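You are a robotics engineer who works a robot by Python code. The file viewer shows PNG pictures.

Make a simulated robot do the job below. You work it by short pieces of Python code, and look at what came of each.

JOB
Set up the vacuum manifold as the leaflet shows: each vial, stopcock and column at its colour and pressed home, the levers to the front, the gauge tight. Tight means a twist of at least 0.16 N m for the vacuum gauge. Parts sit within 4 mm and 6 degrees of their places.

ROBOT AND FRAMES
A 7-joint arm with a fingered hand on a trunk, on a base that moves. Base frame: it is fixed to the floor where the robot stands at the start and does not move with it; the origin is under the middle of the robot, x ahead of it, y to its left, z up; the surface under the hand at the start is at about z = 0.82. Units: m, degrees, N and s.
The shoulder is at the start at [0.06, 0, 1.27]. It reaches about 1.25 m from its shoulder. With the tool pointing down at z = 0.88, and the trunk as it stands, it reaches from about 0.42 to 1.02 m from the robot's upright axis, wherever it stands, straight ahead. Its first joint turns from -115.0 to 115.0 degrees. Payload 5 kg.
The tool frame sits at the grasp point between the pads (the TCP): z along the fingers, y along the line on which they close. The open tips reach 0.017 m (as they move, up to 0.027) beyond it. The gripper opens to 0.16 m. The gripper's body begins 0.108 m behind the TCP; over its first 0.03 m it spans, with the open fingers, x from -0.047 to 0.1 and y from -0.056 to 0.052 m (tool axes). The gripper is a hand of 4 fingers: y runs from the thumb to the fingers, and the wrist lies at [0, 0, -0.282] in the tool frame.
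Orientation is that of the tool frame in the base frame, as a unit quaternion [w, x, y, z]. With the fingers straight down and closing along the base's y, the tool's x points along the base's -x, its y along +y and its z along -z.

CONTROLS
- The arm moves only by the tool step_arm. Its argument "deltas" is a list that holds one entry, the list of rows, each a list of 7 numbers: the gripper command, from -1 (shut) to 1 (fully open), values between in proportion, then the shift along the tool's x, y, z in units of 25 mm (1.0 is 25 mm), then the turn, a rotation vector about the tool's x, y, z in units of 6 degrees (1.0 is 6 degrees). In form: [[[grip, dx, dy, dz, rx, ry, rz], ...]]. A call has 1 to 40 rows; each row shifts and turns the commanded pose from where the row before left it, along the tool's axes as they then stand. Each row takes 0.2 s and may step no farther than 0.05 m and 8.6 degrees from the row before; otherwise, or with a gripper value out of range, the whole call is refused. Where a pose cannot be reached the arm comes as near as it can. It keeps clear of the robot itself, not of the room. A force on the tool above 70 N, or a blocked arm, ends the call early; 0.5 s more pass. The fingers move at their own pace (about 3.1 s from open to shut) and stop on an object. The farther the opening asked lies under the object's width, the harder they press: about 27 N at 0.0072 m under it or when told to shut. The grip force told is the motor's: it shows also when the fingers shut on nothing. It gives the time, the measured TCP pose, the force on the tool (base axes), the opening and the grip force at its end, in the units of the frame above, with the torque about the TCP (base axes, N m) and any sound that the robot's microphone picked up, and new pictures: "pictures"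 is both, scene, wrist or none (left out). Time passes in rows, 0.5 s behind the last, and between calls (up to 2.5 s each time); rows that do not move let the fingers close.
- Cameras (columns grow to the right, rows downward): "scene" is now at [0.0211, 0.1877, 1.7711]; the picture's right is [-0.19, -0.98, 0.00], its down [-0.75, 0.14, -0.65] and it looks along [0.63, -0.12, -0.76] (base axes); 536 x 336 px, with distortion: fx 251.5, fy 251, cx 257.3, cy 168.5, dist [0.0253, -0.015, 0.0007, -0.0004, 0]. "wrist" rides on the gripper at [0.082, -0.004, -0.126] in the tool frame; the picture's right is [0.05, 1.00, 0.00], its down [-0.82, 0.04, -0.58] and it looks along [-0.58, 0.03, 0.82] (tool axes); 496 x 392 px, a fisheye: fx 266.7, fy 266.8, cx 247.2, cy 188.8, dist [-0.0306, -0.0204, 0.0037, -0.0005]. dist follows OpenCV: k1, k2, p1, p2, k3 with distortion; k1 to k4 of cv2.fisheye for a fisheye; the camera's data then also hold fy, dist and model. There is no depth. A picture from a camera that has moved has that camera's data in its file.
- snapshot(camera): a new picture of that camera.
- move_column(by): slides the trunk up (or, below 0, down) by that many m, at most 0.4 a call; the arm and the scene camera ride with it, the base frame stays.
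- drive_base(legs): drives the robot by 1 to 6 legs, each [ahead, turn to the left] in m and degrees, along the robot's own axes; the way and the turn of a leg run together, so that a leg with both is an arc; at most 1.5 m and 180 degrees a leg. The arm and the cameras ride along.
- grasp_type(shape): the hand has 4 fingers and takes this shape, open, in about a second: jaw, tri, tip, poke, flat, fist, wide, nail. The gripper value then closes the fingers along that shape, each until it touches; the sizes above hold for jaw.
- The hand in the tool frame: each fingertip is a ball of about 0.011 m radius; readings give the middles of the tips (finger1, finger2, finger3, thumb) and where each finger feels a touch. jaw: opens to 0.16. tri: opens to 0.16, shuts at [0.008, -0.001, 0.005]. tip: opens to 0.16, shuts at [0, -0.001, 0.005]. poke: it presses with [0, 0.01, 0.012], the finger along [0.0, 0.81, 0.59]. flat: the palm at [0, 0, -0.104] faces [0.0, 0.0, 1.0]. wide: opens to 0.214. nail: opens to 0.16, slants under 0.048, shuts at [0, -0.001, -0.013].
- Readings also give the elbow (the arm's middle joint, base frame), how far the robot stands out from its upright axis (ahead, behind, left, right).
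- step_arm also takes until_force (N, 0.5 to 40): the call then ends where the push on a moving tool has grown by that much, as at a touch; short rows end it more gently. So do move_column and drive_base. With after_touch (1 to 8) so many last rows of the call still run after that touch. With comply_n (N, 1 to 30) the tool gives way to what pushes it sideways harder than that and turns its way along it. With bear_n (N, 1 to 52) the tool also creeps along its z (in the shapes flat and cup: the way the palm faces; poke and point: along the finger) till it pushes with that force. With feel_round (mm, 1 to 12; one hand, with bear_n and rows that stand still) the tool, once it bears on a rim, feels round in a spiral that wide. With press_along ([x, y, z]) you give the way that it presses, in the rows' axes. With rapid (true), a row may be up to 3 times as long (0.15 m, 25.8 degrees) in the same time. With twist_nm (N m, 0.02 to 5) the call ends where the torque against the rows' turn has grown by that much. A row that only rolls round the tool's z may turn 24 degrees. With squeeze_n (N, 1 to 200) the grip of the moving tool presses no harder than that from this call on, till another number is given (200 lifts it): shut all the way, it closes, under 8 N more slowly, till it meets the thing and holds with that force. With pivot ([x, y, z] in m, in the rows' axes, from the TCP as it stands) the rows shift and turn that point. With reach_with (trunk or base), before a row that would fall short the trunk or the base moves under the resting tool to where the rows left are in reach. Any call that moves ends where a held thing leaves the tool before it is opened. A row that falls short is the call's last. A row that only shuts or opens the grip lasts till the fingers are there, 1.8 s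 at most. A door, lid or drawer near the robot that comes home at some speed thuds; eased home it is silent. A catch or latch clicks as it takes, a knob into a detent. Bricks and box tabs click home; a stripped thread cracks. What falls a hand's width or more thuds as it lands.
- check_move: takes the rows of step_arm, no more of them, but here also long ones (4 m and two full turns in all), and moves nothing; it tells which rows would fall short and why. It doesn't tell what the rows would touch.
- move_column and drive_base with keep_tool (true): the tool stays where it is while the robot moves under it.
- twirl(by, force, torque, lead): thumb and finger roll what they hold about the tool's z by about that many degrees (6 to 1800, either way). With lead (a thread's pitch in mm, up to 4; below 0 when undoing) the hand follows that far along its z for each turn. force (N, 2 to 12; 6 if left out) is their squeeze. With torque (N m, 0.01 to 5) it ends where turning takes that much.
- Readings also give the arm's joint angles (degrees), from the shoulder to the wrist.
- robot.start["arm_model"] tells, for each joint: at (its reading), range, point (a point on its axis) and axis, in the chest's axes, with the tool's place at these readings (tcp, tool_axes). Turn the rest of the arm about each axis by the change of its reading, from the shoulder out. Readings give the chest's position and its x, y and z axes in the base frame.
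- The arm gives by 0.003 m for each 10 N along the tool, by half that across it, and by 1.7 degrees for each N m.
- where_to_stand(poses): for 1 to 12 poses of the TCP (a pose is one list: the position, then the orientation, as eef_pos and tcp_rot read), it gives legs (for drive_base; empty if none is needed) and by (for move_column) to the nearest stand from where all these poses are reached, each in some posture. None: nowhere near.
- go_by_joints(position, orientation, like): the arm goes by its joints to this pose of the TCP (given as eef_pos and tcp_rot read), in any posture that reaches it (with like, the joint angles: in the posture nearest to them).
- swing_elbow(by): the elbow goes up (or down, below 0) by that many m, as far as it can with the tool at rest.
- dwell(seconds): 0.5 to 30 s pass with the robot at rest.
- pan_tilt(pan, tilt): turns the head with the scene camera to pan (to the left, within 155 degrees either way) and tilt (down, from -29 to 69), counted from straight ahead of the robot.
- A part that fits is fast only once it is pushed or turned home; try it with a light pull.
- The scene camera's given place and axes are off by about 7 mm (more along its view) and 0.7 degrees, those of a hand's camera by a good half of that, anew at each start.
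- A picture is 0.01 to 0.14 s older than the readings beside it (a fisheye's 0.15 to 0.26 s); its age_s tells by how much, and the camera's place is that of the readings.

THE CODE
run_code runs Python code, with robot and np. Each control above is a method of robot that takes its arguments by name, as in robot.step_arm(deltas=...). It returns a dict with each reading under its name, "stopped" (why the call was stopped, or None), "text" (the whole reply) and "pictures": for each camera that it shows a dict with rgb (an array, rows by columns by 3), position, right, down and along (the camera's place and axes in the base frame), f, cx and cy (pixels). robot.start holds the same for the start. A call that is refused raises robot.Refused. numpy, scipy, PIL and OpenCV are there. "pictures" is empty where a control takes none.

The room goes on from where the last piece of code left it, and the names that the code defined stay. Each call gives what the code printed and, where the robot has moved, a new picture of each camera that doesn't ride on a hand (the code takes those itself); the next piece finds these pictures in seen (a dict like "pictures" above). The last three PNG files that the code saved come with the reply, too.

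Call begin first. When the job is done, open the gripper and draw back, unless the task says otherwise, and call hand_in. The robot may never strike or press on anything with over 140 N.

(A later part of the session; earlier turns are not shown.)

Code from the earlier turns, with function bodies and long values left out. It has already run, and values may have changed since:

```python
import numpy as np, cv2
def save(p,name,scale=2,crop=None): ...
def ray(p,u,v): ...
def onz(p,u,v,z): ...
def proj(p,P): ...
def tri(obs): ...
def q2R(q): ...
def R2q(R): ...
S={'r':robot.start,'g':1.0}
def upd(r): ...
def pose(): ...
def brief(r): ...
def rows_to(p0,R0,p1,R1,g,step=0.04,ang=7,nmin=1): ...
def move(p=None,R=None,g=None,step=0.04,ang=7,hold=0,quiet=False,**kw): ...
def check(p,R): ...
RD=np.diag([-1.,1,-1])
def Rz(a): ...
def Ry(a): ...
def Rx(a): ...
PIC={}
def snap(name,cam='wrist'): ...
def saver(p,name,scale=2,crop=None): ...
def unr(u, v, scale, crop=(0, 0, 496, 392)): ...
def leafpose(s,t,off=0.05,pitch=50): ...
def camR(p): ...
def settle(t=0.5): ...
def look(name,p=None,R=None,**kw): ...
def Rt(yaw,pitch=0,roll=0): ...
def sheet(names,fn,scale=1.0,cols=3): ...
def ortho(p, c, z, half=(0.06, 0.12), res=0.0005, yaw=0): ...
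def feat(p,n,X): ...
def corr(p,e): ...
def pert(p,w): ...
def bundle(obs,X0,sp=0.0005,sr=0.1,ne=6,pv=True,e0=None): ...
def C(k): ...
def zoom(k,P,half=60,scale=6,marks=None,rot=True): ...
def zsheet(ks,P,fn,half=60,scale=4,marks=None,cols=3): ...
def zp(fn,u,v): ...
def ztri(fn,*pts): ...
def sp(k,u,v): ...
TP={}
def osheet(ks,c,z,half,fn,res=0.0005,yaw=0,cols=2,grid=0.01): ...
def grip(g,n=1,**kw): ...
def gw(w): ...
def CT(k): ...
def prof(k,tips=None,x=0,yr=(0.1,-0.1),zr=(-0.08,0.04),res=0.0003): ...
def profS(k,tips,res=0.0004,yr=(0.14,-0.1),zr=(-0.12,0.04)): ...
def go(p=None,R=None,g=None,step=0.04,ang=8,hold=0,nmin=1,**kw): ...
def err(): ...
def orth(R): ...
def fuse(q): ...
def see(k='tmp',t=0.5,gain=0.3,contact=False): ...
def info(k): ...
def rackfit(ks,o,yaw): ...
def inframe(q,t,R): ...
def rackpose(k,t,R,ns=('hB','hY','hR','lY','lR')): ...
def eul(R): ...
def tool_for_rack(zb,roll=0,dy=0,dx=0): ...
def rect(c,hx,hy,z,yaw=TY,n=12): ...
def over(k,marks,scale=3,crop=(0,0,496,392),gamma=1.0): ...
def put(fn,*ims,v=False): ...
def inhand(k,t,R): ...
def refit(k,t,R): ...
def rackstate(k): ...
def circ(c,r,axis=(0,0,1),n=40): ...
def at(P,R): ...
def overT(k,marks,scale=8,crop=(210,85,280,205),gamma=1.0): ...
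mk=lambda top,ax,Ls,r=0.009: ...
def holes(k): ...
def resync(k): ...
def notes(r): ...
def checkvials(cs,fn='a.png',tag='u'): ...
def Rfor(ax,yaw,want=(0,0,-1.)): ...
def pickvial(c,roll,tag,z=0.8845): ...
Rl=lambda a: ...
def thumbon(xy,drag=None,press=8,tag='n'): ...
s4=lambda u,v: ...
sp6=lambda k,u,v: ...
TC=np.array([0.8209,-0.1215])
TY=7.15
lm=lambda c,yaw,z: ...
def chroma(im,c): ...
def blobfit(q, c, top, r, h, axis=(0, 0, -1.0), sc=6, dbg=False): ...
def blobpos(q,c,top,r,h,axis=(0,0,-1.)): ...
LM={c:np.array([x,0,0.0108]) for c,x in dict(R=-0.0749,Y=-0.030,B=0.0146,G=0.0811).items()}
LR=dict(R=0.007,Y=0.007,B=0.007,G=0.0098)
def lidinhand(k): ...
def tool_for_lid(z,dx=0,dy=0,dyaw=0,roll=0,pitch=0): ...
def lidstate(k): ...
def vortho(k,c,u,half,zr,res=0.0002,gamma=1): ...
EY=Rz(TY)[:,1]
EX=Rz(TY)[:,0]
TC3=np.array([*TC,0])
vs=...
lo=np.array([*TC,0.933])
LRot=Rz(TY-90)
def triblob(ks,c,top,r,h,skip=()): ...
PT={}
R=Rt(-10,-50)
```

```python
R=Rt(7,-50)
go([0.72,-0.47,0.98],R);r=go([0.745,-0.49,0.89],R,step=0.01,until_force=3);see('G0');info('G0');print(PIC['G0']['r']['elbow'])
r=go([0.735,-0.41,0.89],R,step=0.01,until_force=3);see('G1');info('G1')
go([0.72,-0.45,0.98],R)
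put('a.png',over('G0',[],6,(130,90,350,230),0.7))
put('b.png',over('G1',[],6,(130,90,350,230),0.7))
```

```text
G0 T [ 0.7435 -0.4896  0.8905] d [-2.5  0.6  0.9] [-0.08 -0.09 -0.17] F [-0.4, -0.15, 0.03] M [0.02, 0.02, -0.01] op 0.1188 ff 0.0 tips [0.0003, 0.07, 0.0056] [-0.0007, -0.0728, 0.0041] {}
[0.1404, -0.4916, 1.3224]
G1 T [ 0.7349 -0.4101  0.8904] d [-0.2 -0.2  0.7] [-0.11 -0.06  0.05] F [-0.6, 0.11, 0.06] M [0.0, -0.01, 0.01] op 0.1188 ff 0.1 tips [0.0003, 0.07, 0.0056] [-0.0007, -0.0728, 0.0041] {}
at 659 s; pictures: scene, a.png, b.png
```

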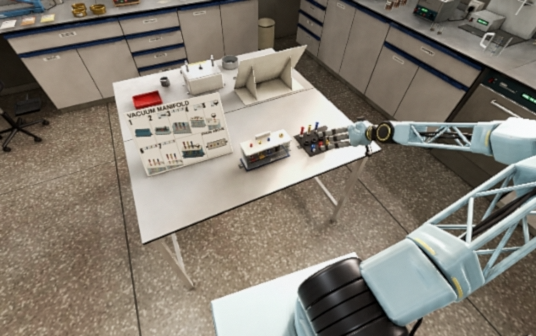

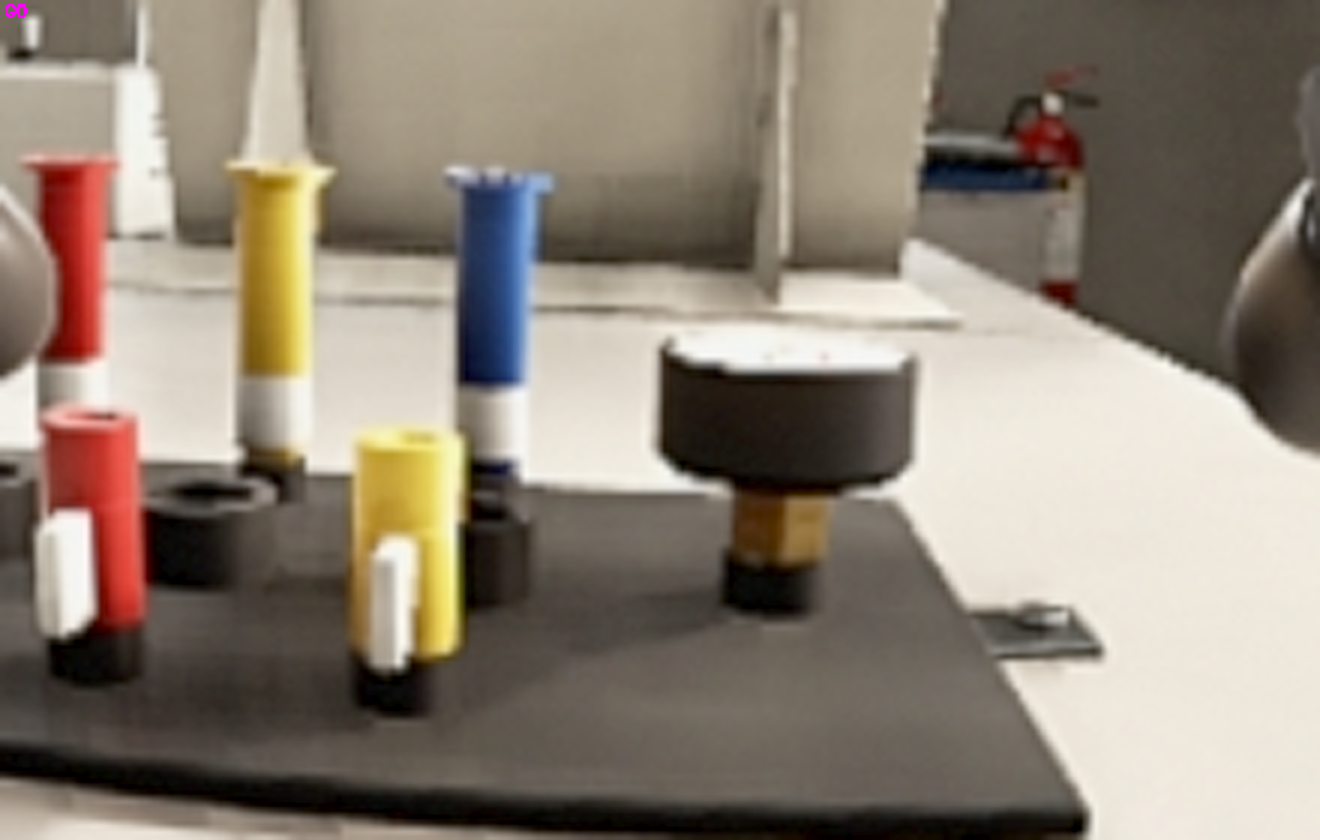

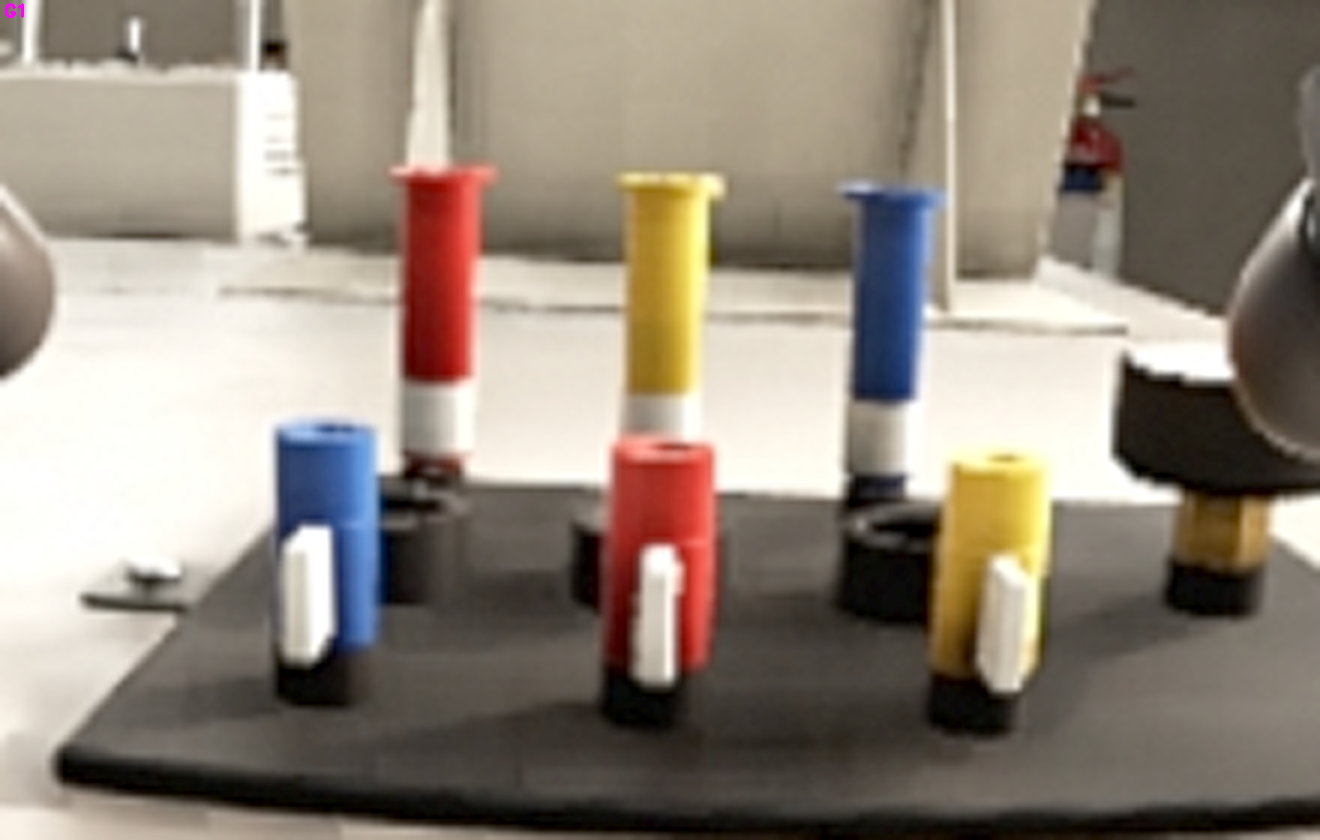

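```python
put('a.png',vortho('G0',TP['G'],-EY,0.03,(0.82,0.90),0.0001,0.6),vortho('G1',TP['sR'],-EY,0.02,(0.82,0.90),0.0001,0.6),vortho('G0',TP['cB'],-EY,0.02,(0.82,0.90),0.0001,0.6))
go([0.82,-0.47,1.02],Rt(-20))
print(upd(robot.swing_elbow(by=0.15))['joint angles']);S['cmd']=pose()
vs=[('G2',[0.87,-0.49,0.97],Rt(7,0)),('G3',[0.85,-0.49,0.97],Rt(-83,0)),('G4',[0.84,-0.49,0.97],Rt(-173,0))]
for k,P,R in vs:
    go(P,R,g=gw(0.09));see(k,0.8);print(k,PIC[k]['r']['joint angles'],PIC[k]['dcmd'])
osheet([v[0] for v in vs],TP['G'],0.869,(0.03,0.03),'b.png',0.00015,7,3)
```

```text
[38.1, 62.7, 14.8, 54.3, -14.7, 64.6, -94.9]
G2 [36.0, 76.9, 19.2, 31.2, -19.2, 73.7, -122.8] (array([ 1.5277,  0.9904, -0.0055]), array([ 0.2104, -0.026 , -0.0765]))
G3 [33.7, 71.2, 5.5, 41.7, -5.6, 67.1, -36.7] (array([-0.6702, -0.2717,  0.2715]), array([-0.0557, -0.2593, -0.1677]))
G4 [28.5, 70.0, -9.8, 44.5, 10.2, 66.0, 47.0] (array([0.0316, 0.7986, 0.7296]), array([-0.0278, -0.0338, -0.1306]))
at 673 s; pictures: scene, a.png, b.png
```

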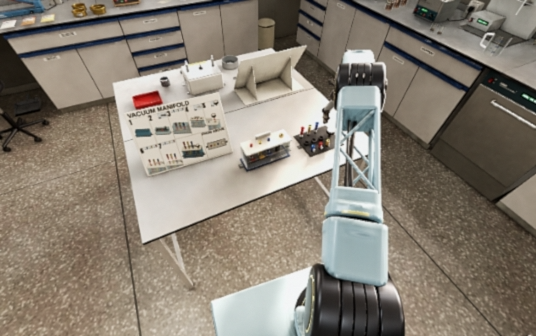

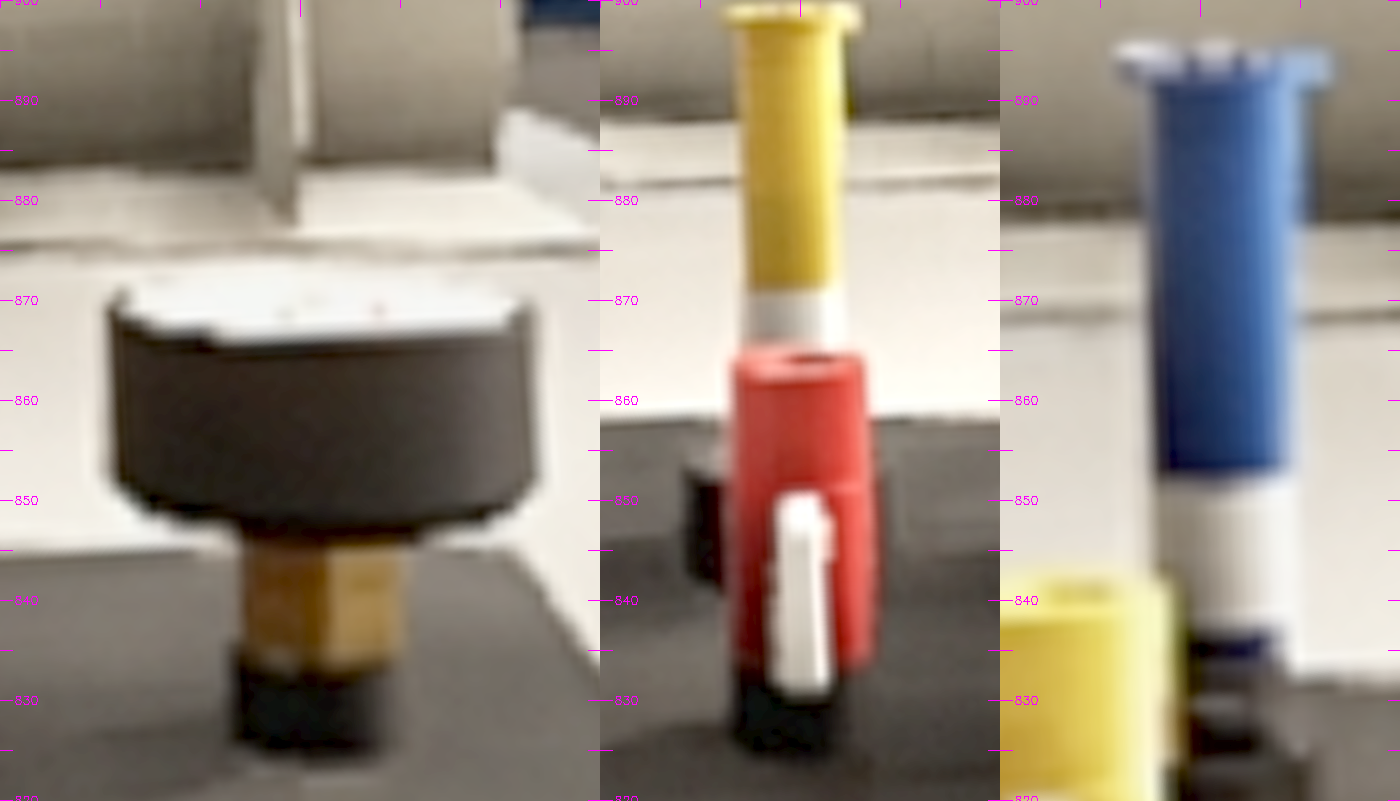

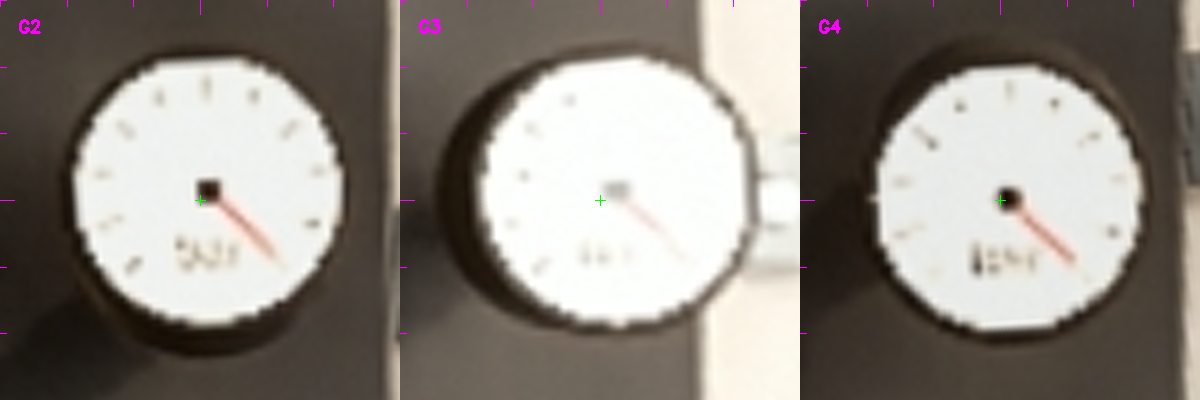

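```python
GP=np.array([0.8588,-0.4996,0.8705]);R=Rt(-173);Pg=np.array([*GP[:2],0.8625])
go(at(Pg+[0,0,0.04],R),R,g=gw(0.054),hold=3);see('g0',gain=0.4);info('g0')
r=go(at(Pg,R),R,step=0.004,until_force=2.5);see('g1');info('g1')
put('a.png',*[over(k,[circ(GP,0.02125),GP],4,(150,100,350,260)) for k in ['g0','g1']])
```

```text
g0 T [ 0.8585 -0.4994  0.9079] d [-0.7  1.8  0.9] [ 0.   -0.02 -0.11] F [0.27, 0.11, -0.06] M [-0.01, -0.03, 0.0] op 0.053 ff 0.1 tips [-0.0006, 0.0364, 0.0057] [-0.0002, -0.0396, 0.0043] {}
g1 T [ 0.8589 -0.5004  0.8669] d [ 0.   0.2 -0.7] [ 0.   -0.07 -0.15] F [0.5, 0.13, 0.06] M [0.02, 0.02, 0.02] op 0.053 ff 0.0 tips [-0.0006, 0.0364, 0.0057] [-0.0002, -0.0396, 0.0043] {}
at 678 s; pictures: scene, a.png
```

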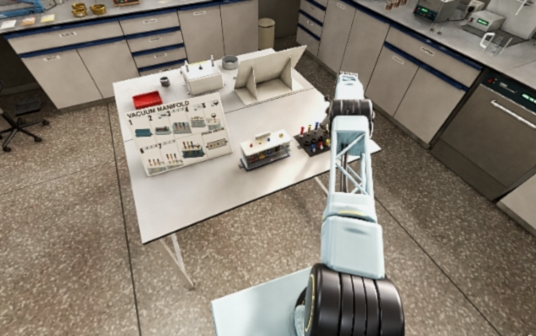

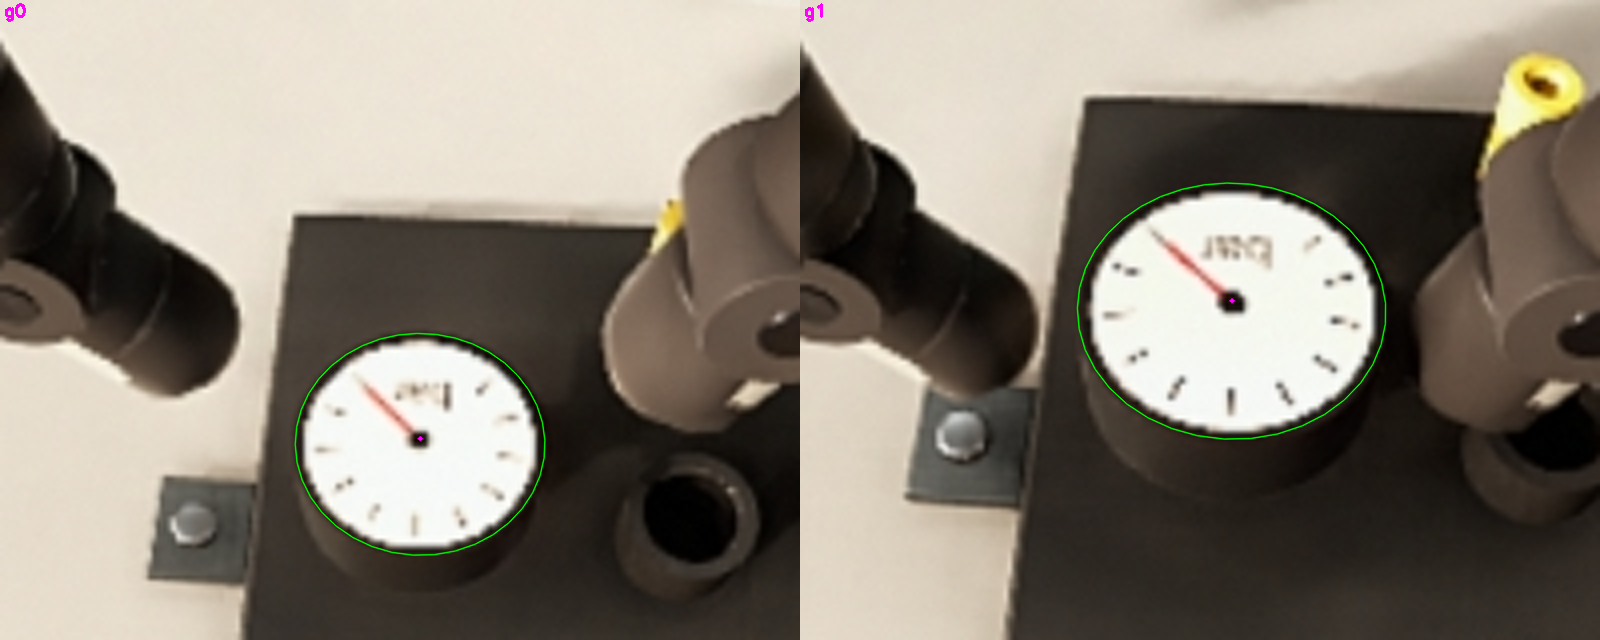

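```python
r=grip(gw(0.03),4,squeeze_n=20);see('g2');info('g2')
r=go(S['cmd'][0]+[0,0,0.02],step=0.002,until_force=6);see('g3');info('g3')
r=go(S['cmd'][0]+[0,0,0.06],step=0.01);see('g4');info('g4')
T=PIC['g2']['T'];gt=T[1].T@(GP-T[0]);print(gt)
put('a.png',*[overT(k,[circ(gt,0.02125),gt],4,(185,70,305,240),0.7) for k in ['g2','g3','g4']])
osheet(['g4'],GP,0.834,(0.015,0.015),'b.png',0.00005,7,1)
```

```text
g2 T [ 0.8589 -0.5004  0.8666] d [-0.   0.2 -0.8] [ 0.02 -0.04 -0.1 ] F [-0.21, 0.42, 0.2] M [0.01, 0.0, 0.04] op 0.0399 ff 20.4 tips [0.0001, 0.0287, 0.0058] [0.0, -0.0304, 0.0048] {'touch': [None, [0.0012, 0.0219, 0.0062], None, [0.0006, -0.0222, 0.0035]]}
g3 T [ 0.8582 -0.5006  0.8872] d [-1.1 -0.3  0.5] [ 0.05  0.01 -0.1 ] F [0.51, -0.01, -0.75] M [0.03, 0.01, 0.0] op 0.0399 ff 20.4 tips [0.0004, 0.0299, 0.0052] [0.0, -0.0304, 0.0048] {'touch': [None, [0.0015, 0.0218, 0.0058], None, [-0.0002, -0.0225, 0.0036]]}
g4 T [ 0.8586 -0.5008  0.9468] d [ 0.1 -0.5 -0.4] [-0.11  0.01  0.05] F [0.04, -0.15, -0.71] M [-0.02, 0.0, 0.02] op 0.0399 ff 19.9 tips [0.0004, 0.0299, 0.0052] [0.0, -0.0304, 0.0048] {'touch': [None, [0.0013, 0.022, 0.0057], None, [0.0007, -0.0208, 0.0041]]}
[-0.     -0.0008 -0.0039]
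at 686 s; pictures: scene, a.png, b.png
```

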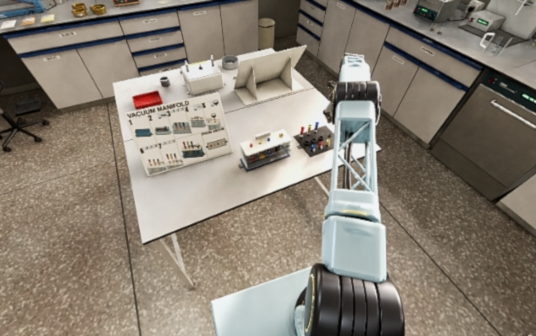

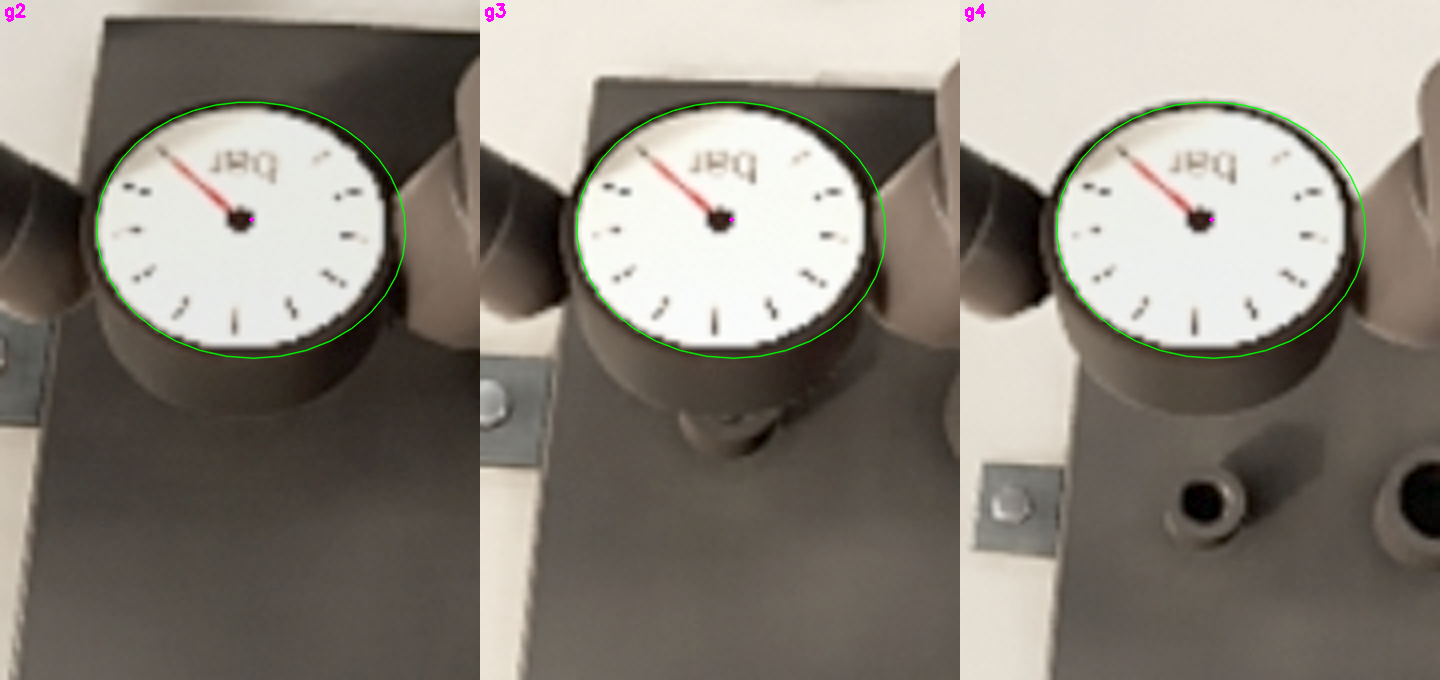

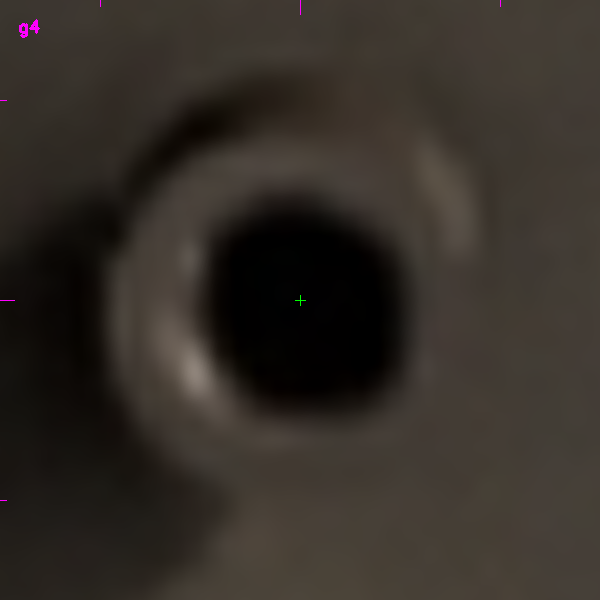

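```python
go([0.80,-0.40,1.12],Rt(-130),step=0.03);go([0.62,-0.05,1.30],Rt(-40),step=0.03)
upd(robot.pan_tilt(pan=0,tilt=25));s=snap('tmp','scene')
a=35;v=np.array([np.cos(np.radians(a)),0,-np.sin(np.radians(a))]);Pc=np.array(s['position'])+0.36*v
go([0.5,0.19,1.47],Rt(0),step=0.03);print(check(Pc,Rt(0,24)))
go(Pc,Rt(0,24),step=0.03);see('g5');info('g5');snap('gS0','scene')
R2=Rt(0,24)@Rz(90);print(check(Pc,R2))
def profS2(k,u,res=0.0001,half=0.03,zr=(-0.015,0.055)):
    q=PIC[k];t,R=q['pose'];s_=np.arange(-half,half,res);z=np.arange(zr[0],zr[1],res);Z,S_=np.meshgrid(z,s_,indexing='ij')
    uv=proj(q,(S_[...,None]*np.array(u)+Z[...,None]*np.array([0,0,1.]))@R.T+t).astype(np.float32)
    im=cv2.remap(np.ascontiguousarray(q['rgb']),uv[...,0],uv[...,1],cv2.INTER_CUBIC);im=(255*(im/255.)**0.7).astype(np.uint8)
    for ss in np.arange(-0.03,0.031,0.01):
        for zz in np.arange(-0.01,0.09,0.01): cv2.circle(im,(int(round((ss+half)/res)),int(round((zz-zr[0])/res))),2 if abs(ss)<1e-6 or abs(zz)<1e-6 else 1,(255,0,255),-1)
    return im
put('a.png',profS2('gS0',(0,-1,0)),overT('g5',[],5,(185,85,305,225),0.7))
```

```text
every row is in reach
fingertips at the last pose, as now bent (base frame): [[0.304, 0.298, 1.613], [0.331, 0.232, 1.599], [0.359, 0.298, 1.588], [0.332, 0.172, 1.601]]
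g5 T [0.3341 0.2019 1.6051] d [-0.7 -2.2  0.8] [ 0.12 -0.03  0.06] F [-0.33, 0.11, -0.92] M [-0.01, -0.02, 0.03] op 0.0385 ff 20.2 tips [-0.0003, 0.029, 0.0063] [0.0, -0.0304, 0.0048] {'touch': [None, [0.0018, 0.0221, 0.0057], None, [-0.0007, -0.0217, 0.0043]]}
every row is in reach
fingertips at the last pose, as now bent (base frame): [[0.42, 0.233, 1.563], [0.36, 0.203, 1.588], [0.421, 0.173, 1.563], [0.306, 0.203, 1.615]]
at 704 s; pictures: scene, a.png
```

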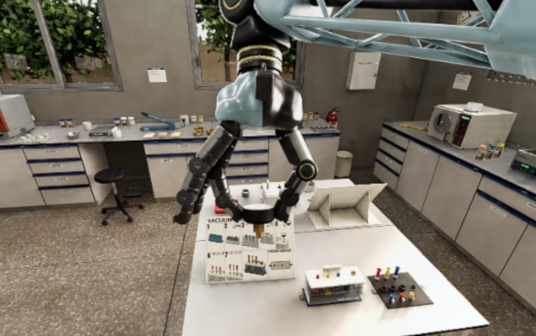

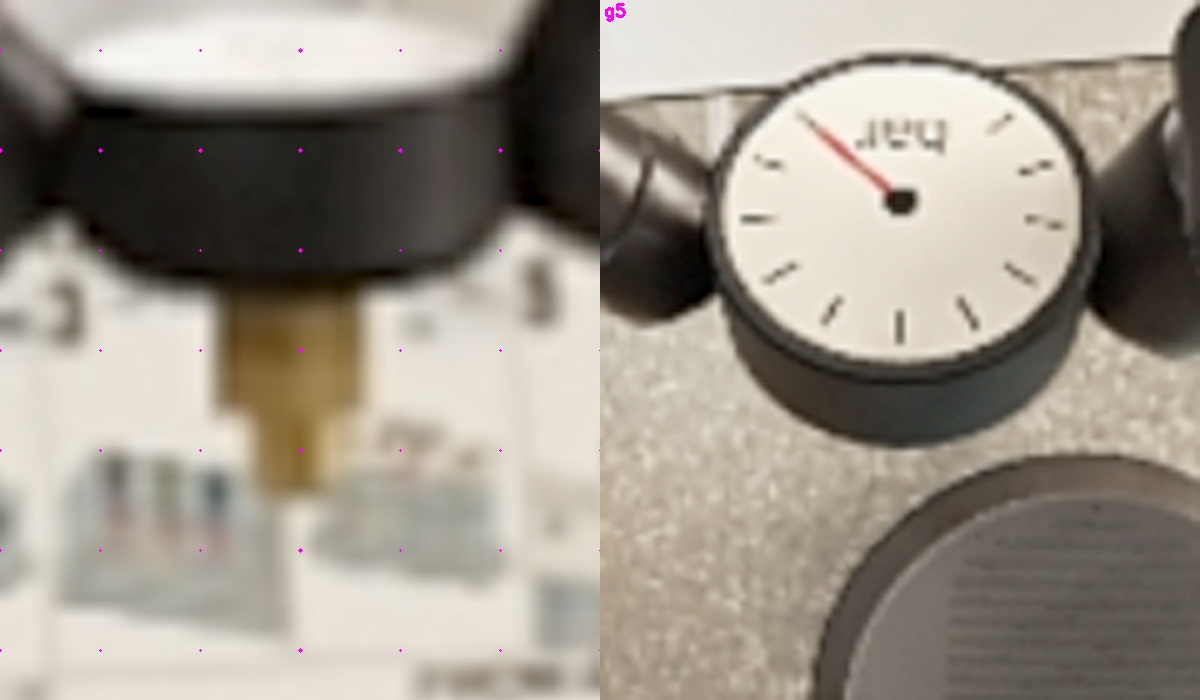

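```python
ims=[]
for i,a_ in enumerate([50,-50]):
    go(Pc,Rt(0,24)@Rz(a_));see('tmp');snap('gS%d'%(i+1),'scene');u=Rz(-a_)@[0,-1,0];print(u);ims.append(profS2('gS%d'%(i+1),u))
put('a.png',*ims)
```

```text
[-0.766  -0.6428  0.    ]
[ 0.766  -0.6428  0.    ]
at 710 s; pictures: scene, a.png
```

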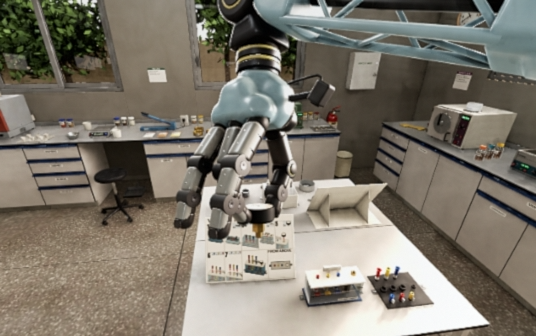

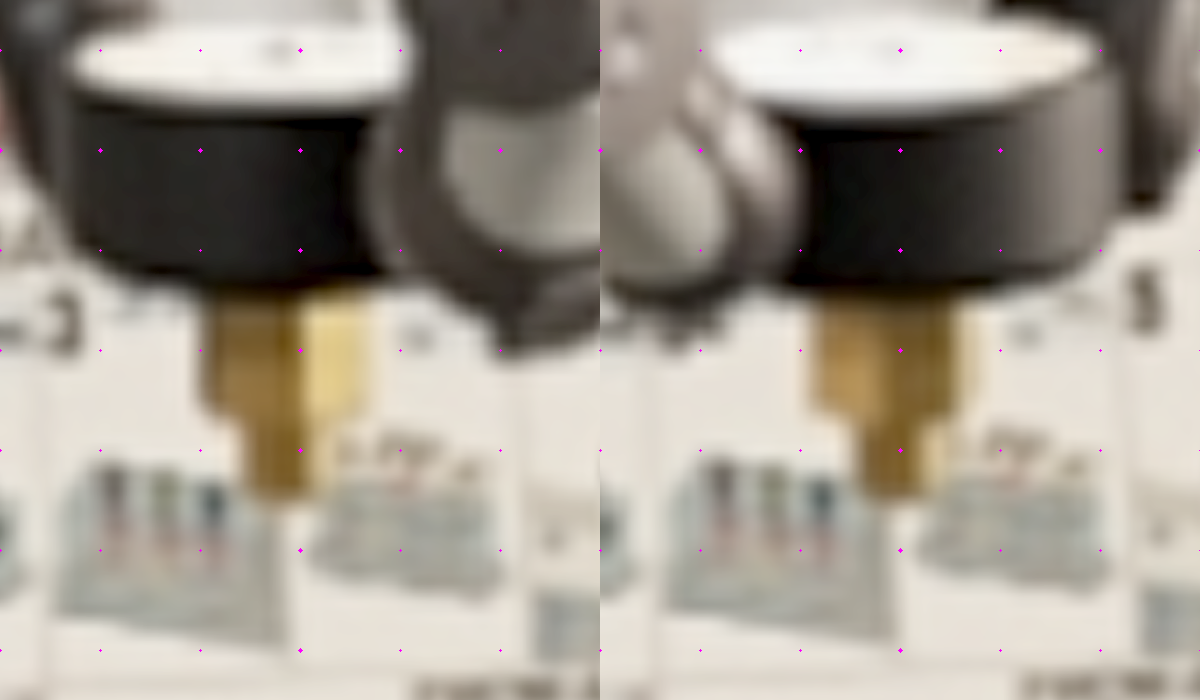

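```python
gtop=np.array([0.0,0.0008,-0.0039]);gb=np.array([0.0002,-0.0005,0.0398]);gax=(gb-gtop)/np.linalg.norm(gb-gtop)
go(Pc,Rt(0,24));go([0.5,0.19,1.47],Rt(0),step=0.03);upd(robot.pan_tilt(pan=-18,tilt=50))
go([0.80,-0.18,1.12],Rt(7),step=0.03)
print(upd(robot.swing_elbow(by=0.15))['joint angles']);S['cmd']=pose()
R=Rfor(gax,50);PG=PT['G'].copy()
go(PG+[0,0,0.075]-R@gb,R,step=0.02);see('g6',gain=0.6);info('g6');print(PIC['g6']['r']['joint angles'])
def ports(k,cs='RYBG'):
    out={}
    for c in cs:
        try: P,a=blobpos(C(k),c,PT[c],LR[c],0.0125);out[c]=(np.round((P-PT[c])[:2]*1000,1).tolist(),round(float(a),2))
        except Exception: pass
    print(k,out)
ports('g6')
go(PG+[0,0,0.04]-R@gb,R,step=0.01);see('g7');info('g7');ports('g7')
put('a.png',*[over(k,[circ(PT[c],LR[c]) for c in 'RYBG'],3,(150,50,400,250)) for k in ['g6','g7']])
```

```text
[1.7, 41.8, -18.3, 83.3, 15.0, 57.3, -121.2]
g6 T [ 0.8324 -0.2038  1.0594] d [-0.3 -0.5 -1.5] [-0.27 -0.26 -0.17] F [0.12, -0.03, -0.59] M [0.03, -0.03, -0.01] op 0.0381 ff 19.9 tips [-0.0003, 0.029, 0.0063] [0.0, -0.0304, 0.0048] {'touch': [None, [0.0008, 0.0227, 0.0058], None, [-0.0003, -0.0219, 0.0038]]}
[11.2, 48.6, -6.3, 76.4, 6.5, 56.6, -159.0]
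g6 {'R': ([0.4, 23.3], 1.92), 'Y': ([6.4, 10.4], 2.79), 'B': ([-0.2, -1.2], 0.82), 'G': ([-0.2, 0.3], 0.99)}
g7 T [ 0.8329 -0.2037  1.0255] d [ 0.3 -0.4 -0. ] [-0.38 -0.17 -0.3 ] F [-0.15, -0.07, -1.08] M [0.0, 0.02, 0.0] op 0.0381 ff 19.9 tips [-0.0003, 0.029, 0.0063] [0.0, -0.0304, 0.0048] {'touch': [None, [0.0008, 0.0212, 0.0059], None, [-0.0002, -0.0225, 0.0036]]}
g7 {'R': ([-2.0, -8.8], 1.48), 'Y': ([-2.4, -2.3], 3.37), 'B': ([6.4, 2.6], 3.9), 'G': ([-0.4, -0.8], 0.98)}
at 725 s; pictures: scene, a.png
```

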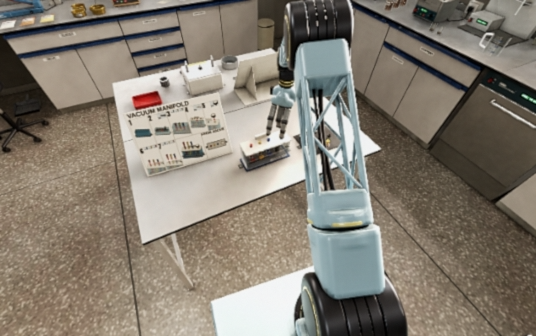

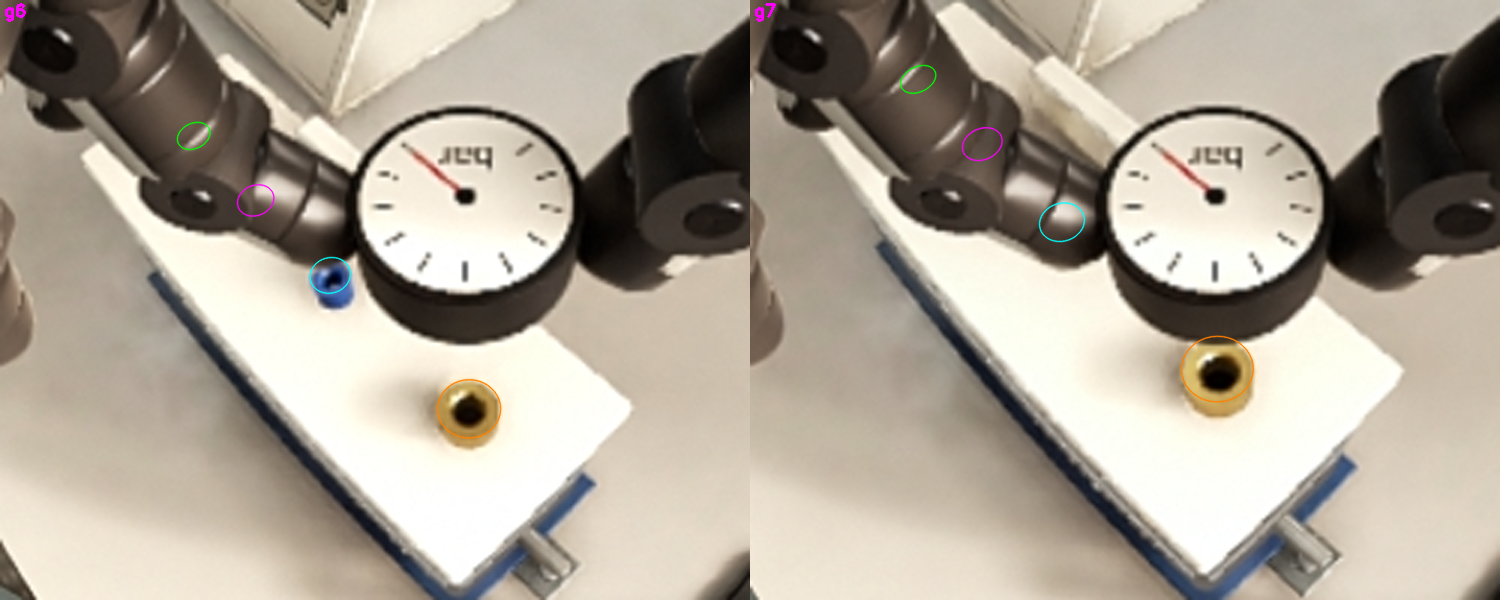

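```python
PG=PT['G']+[-0.0003,-0.0002,0]
def gstate(k):
    T=PIC[k]['T'];print(k,'stem',np.round((T[0]+T[1]@gb-PG)*1000,1),'axis',np.round(np.degrees((T[1]@gax)[:2]),2))
go(PG+[0,0,0.005]-R@gb,R,step=0.005,until_force=2);see('g8');info('g8');gstate('g8')
r=go(PG+[0,0,-0.010]-R@gb,R,step=0.0007,until_force=2.5);see('g9',contact=True);info('g9');gstate('g9');notes(r)
put('a.png',*[overT(k,[gtop],4,(185,90,305,235),0.8) for k in ['g8','g9']])
```

```text
g8 T [ 0.8324 -0.2028  0.9903] d [ 0.   1.4 -0.4] [-0.02 -0.07 -0.3 ] F [-0.12, 0.18, -0.34] M [-0.03, -0.02, 0.0] op 0.0381 ff 20.2 tips [-0.0003, 0.029, 0.0063] [0.0, -0.0304, 0.0048] {'touch': [None, [0.0014, 0.022, 0.0053], None, [-0.0004, -0.022, 0.0047]]}
g8 stem [0.1 0.9 4.7] axis [ 0.07 -0.02]
STOPPED: stopped in row 18: the force on the tool changed by as much as was asked; the commanded pose now lies on the row's line, as far along as the tool got
g9 T [ 0.8322 -0.2019  0.9784] d [-0.3  0.4 -0.1] [-0.03  0.09 -0.16] F [0.52, -0.55, -0.39] M [-0.06, -0.06, 0.02] op 0.0381 ff 19.6 tips [-0.0003, 0.029, 0.0063] [0.0, -0.0304, 0.0048] {'touch': [None, [0.0012, 0.0214, 0.0063], None, [0.0, -0.022, 0.0038]]}
g9 stem [-0.1  1.7 -7.1] axis [ 0.06 -0.02]
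  | ['touch: [-, [0.0008, 0.0222, 0.0058], -, [-0.0002, -0.0219, 0.0038]]', "stopped in row 18: the force on the tool changed by as much as was asked; the commanded pose now lies on the row's line, as far along as the tool got"] [0.8325, -0.2023, 0.9785] [0.4, 0.1, 0.2]
at 733 s; pictures: scene, a.png
```

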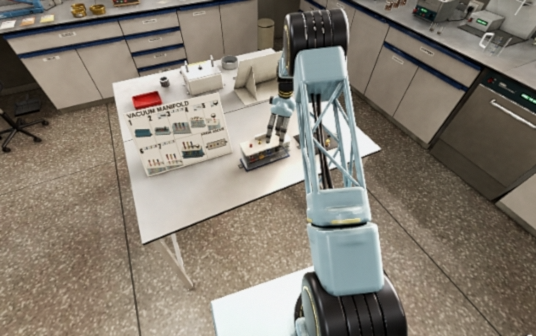

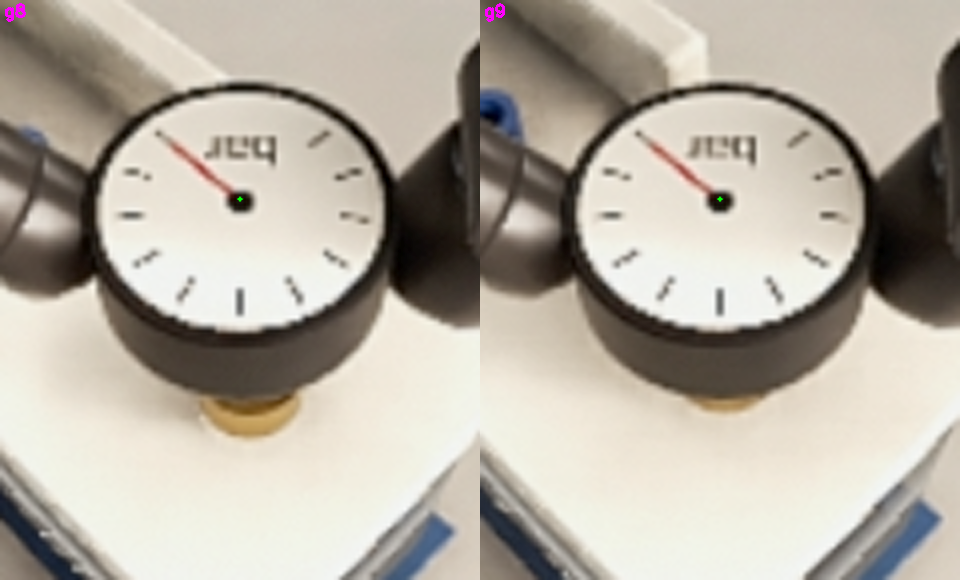

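```python
S['cmd']=(PIC['g9']['T'][0],R)
go(S['cmd'][0]+[0.0001,-0.0006,0])
def screw(deg,per,tw,bear=4.0,ax=None,pv=None):
    ax=gax if ax is None else ax;pv=gb if pv is None else pv
    n=int(round(abs(deg)/per));v=ax*np.sign(deg)*per/6
    r=upd(robot.step_arm(deltas=[[[S['g'],0,0,0,*map(float,v)]]*n],bear_n=bear,twist_nm=tw,pivot=list(map(float,pv)),press_along=list(map(float,ax))))
    S['cmd']=pose();p,R_=pose();print('yaw %.1f'%eul(R_@RD.T)[0],'stem',np.round((p+R_@pv-PG)*1000,1),'F',r['force'],'M',r['wrist_torque'],'j7',r['joint angles'][6]);notes(r);return r
r=upd(robot.step_arm(deltas=[[[S['g'],0,0,0,0,0,0]]*6],bear_n=4,press_along=[0,0,1]));notes(r)
r=screw(60,3,0.09);see('g10',contact=True);info('g10');gstate('g10')
put('a.png',*[overT(k,[gtop],4,(185,90,305,235),0.8) for k in ['g9','g10']])
```

```text
| ['touch: [-, [0.0021, 0.0221, 0.0065], -, [0.0005, -0.0216, 0.004]]'] [0.8324, -0.2027, 0.9784] [-0.35, 0.21, 2.36]
yaw -10.1 stem [-0.2  0.1 -7.9] F [0.5, 0.7, 2.9] M [0.0, 0.03, 0.04] j7 -108.3
  | ['touch: [-, [0.0009, 0.022, 0.0068], -, [0.0003, -0.0217, 0.0038]]'] [0.8317, -0.2039, 0.9776] [0.5, 0.7, 2.9]
g10 T [ 0.8316 -0.204   0.9783] d [-0.1 -0.1  0.7] [-0.06  0.09 -0.1 ] F [-0.25, 0.37, 3.39] M [-0.07, 0.03, 0.06] op 0.038 ff 20.0 tips [-0.0003, 0.029, 0.0063] [0.0, -0.0304, 0.0048] {'touch': [None, [0.0008, 0.022, 0.0062], None, [0.0, -0.0221, 0.0039]]}
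g10 stem [-0.4 -0.  -7.2] axis [-0.26  0.12]
at 739 s; pictures: scene, a.png
```

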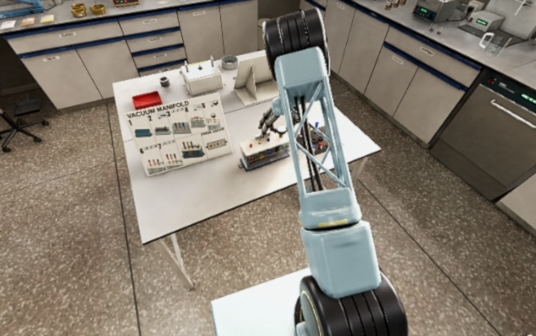

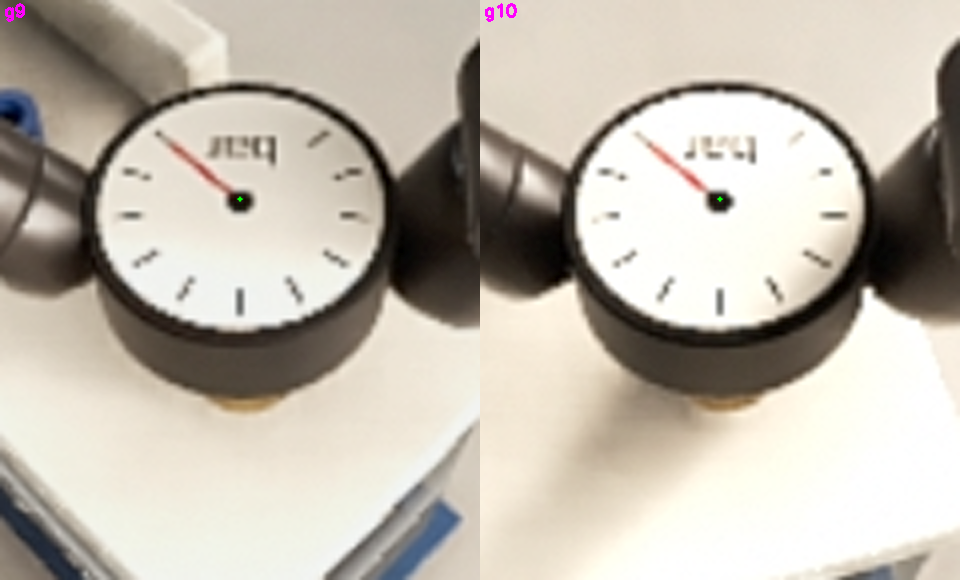

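```python
for i in range(4):
    r=screw(60,3,0.09)
    if r['stopped'] or r['wrist_torque'][2]>0.11: break
see('g11',contact=True);info('g11');gstate('g11')
put('a.png',*[overT(k,[gtop],4,(185,90,305,235),0.8) for k in ['g10','g11']])
```

```text
yaw -70.0 stem [-0.4  0.6 -6.7] F [-0.6, -0.1, 4.2] M [-0.02, 0.02, 0.03] j7 -55.9
  | ['touch: [-, [0.001, 0.0215, 0.0063], -, [0.0002, -0.0221, 0.0043]]'] [0.831, -0.2032, 0.9788] [-0.6, -0.1, 4.2]
yaw -129.8 stem [-0.2 -0.7 -8.4] F [-0.6, 0.8, 3.3] M [0.01, -0.01, 0.02] j7 -1.4
  | ['touch: [-, [0.0008, 0.0211, 0.0067], -, [-0.0003, -0.0214, 0.0043]]'] [0.8311, -0.2037, 0.9771] [-0.6, 0.8, 3.3]
yaw 169.8 stem [-1.1  1.  -8.7] F [1.1, -0.9, 3.3] M [-0.01, -0.02, 0.04] j7 55.7
  | ['touch: [-, [0.0006, 0.0226, 0.006], -, [-0.0011, -0.0225, 0.0041]]'] [0.8307, -0.2018, 0.9768] [1.1, -0.9, 3.3]
yaw 110.0 stem [-0.9  2.  -9.3] F [0.7, 1.5, 2.8] M [0.03, -0.05, 0.06] j7 112.6
  | ['touch: [-, [0.0017, 0.0216, 0.0054], -, [-0.0011, -0.0217, 0.0038]]'] [0.8315, -0.2012, 0.9762] [0.7, 1.5, 2.8]
g11 T [ 0.8315 -0.2016  0.9769] d [-0.  -0.4  0.7] [-0.01 -0.   -0.02] F [0.71, 1.25, 1.58] M [0.0, 0.01, 0.03] op 0.038 ff 20.5 tips [-0.0003, 0.029, 0.0063] [0.0, -0.0304, 0.0048] {'touch': [None, [0.001, 0.022, 0.0065], None, [-0.0013, -0.0224, 0.0041]]}
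g11 stem [-0.9  1.6 -8.7] axis [0.14 0.3 ]
at 757 s; pictures: scene, a.png
```

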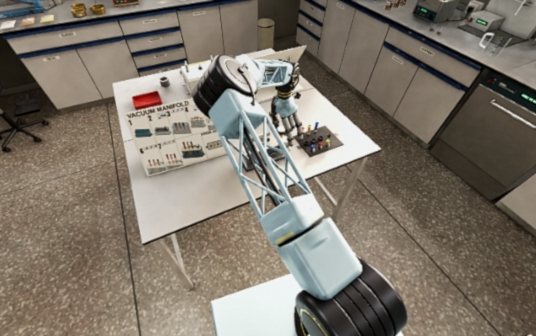

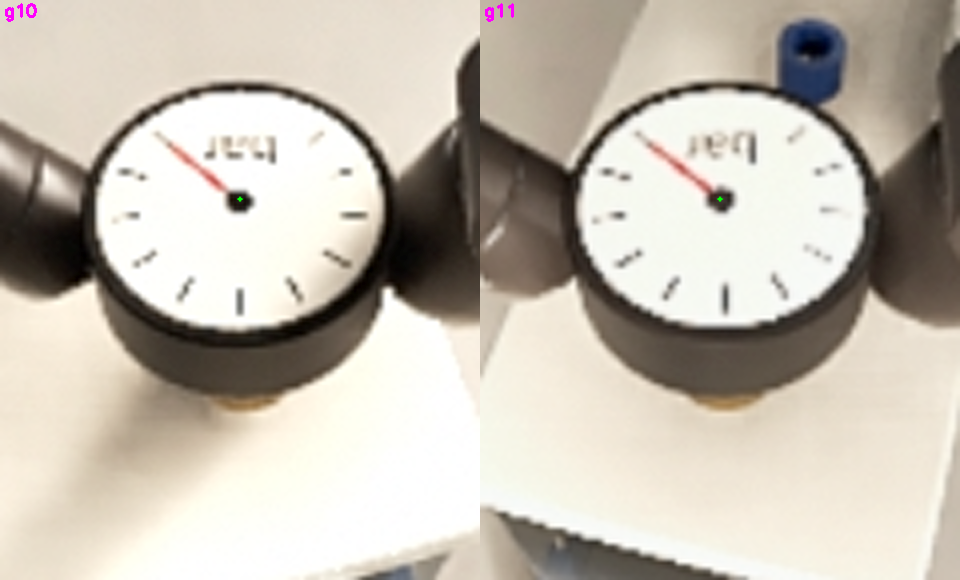

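```python
r=screw(45,2.5,0.08)
see('g12',contact=True);info('g12');gstate('g12')
put('a.png',*[overT(k,[gtop],4,(185,90,305,235),0.8) for k in ['g11','g12']])
```

```text
yaw 64.8 stem [ 1.4  1.1 -8.1] F [1.1, -0.2, 1.8] M [-0.05, -0.1, 0.02] j7 155.8
  | ['touch: [-, [0.0009, 0.0216, 0.0051], -, [-0.0011, -0.0226, 0.004]]'] [0.834, -0.2024, 0.9774] [1.1, -0.2, 1.8]
g12 T [ 0.8333 -0.2028  0.977 ] d [-0.7 -0.4 -0.4] [ 0.14 -0.04 -0.21] F [-0.05, 0.12, 3.01] M [-0.01, -0.04, -0.04] op 0.038 ff 19.8 tips [-0.0003, 0.029, 0.0063] [0.0, -0.0304, 0.0048] {'touch': [None, [0.0011, 0.0226, 0.005], None, [-0.0015, -0.0224, 0.0047]]}
g12 stem [ 0.7  0.9 -8.6] axis [-0.13  0.2 ]
at 762 s; pictures: scene, a.png
```

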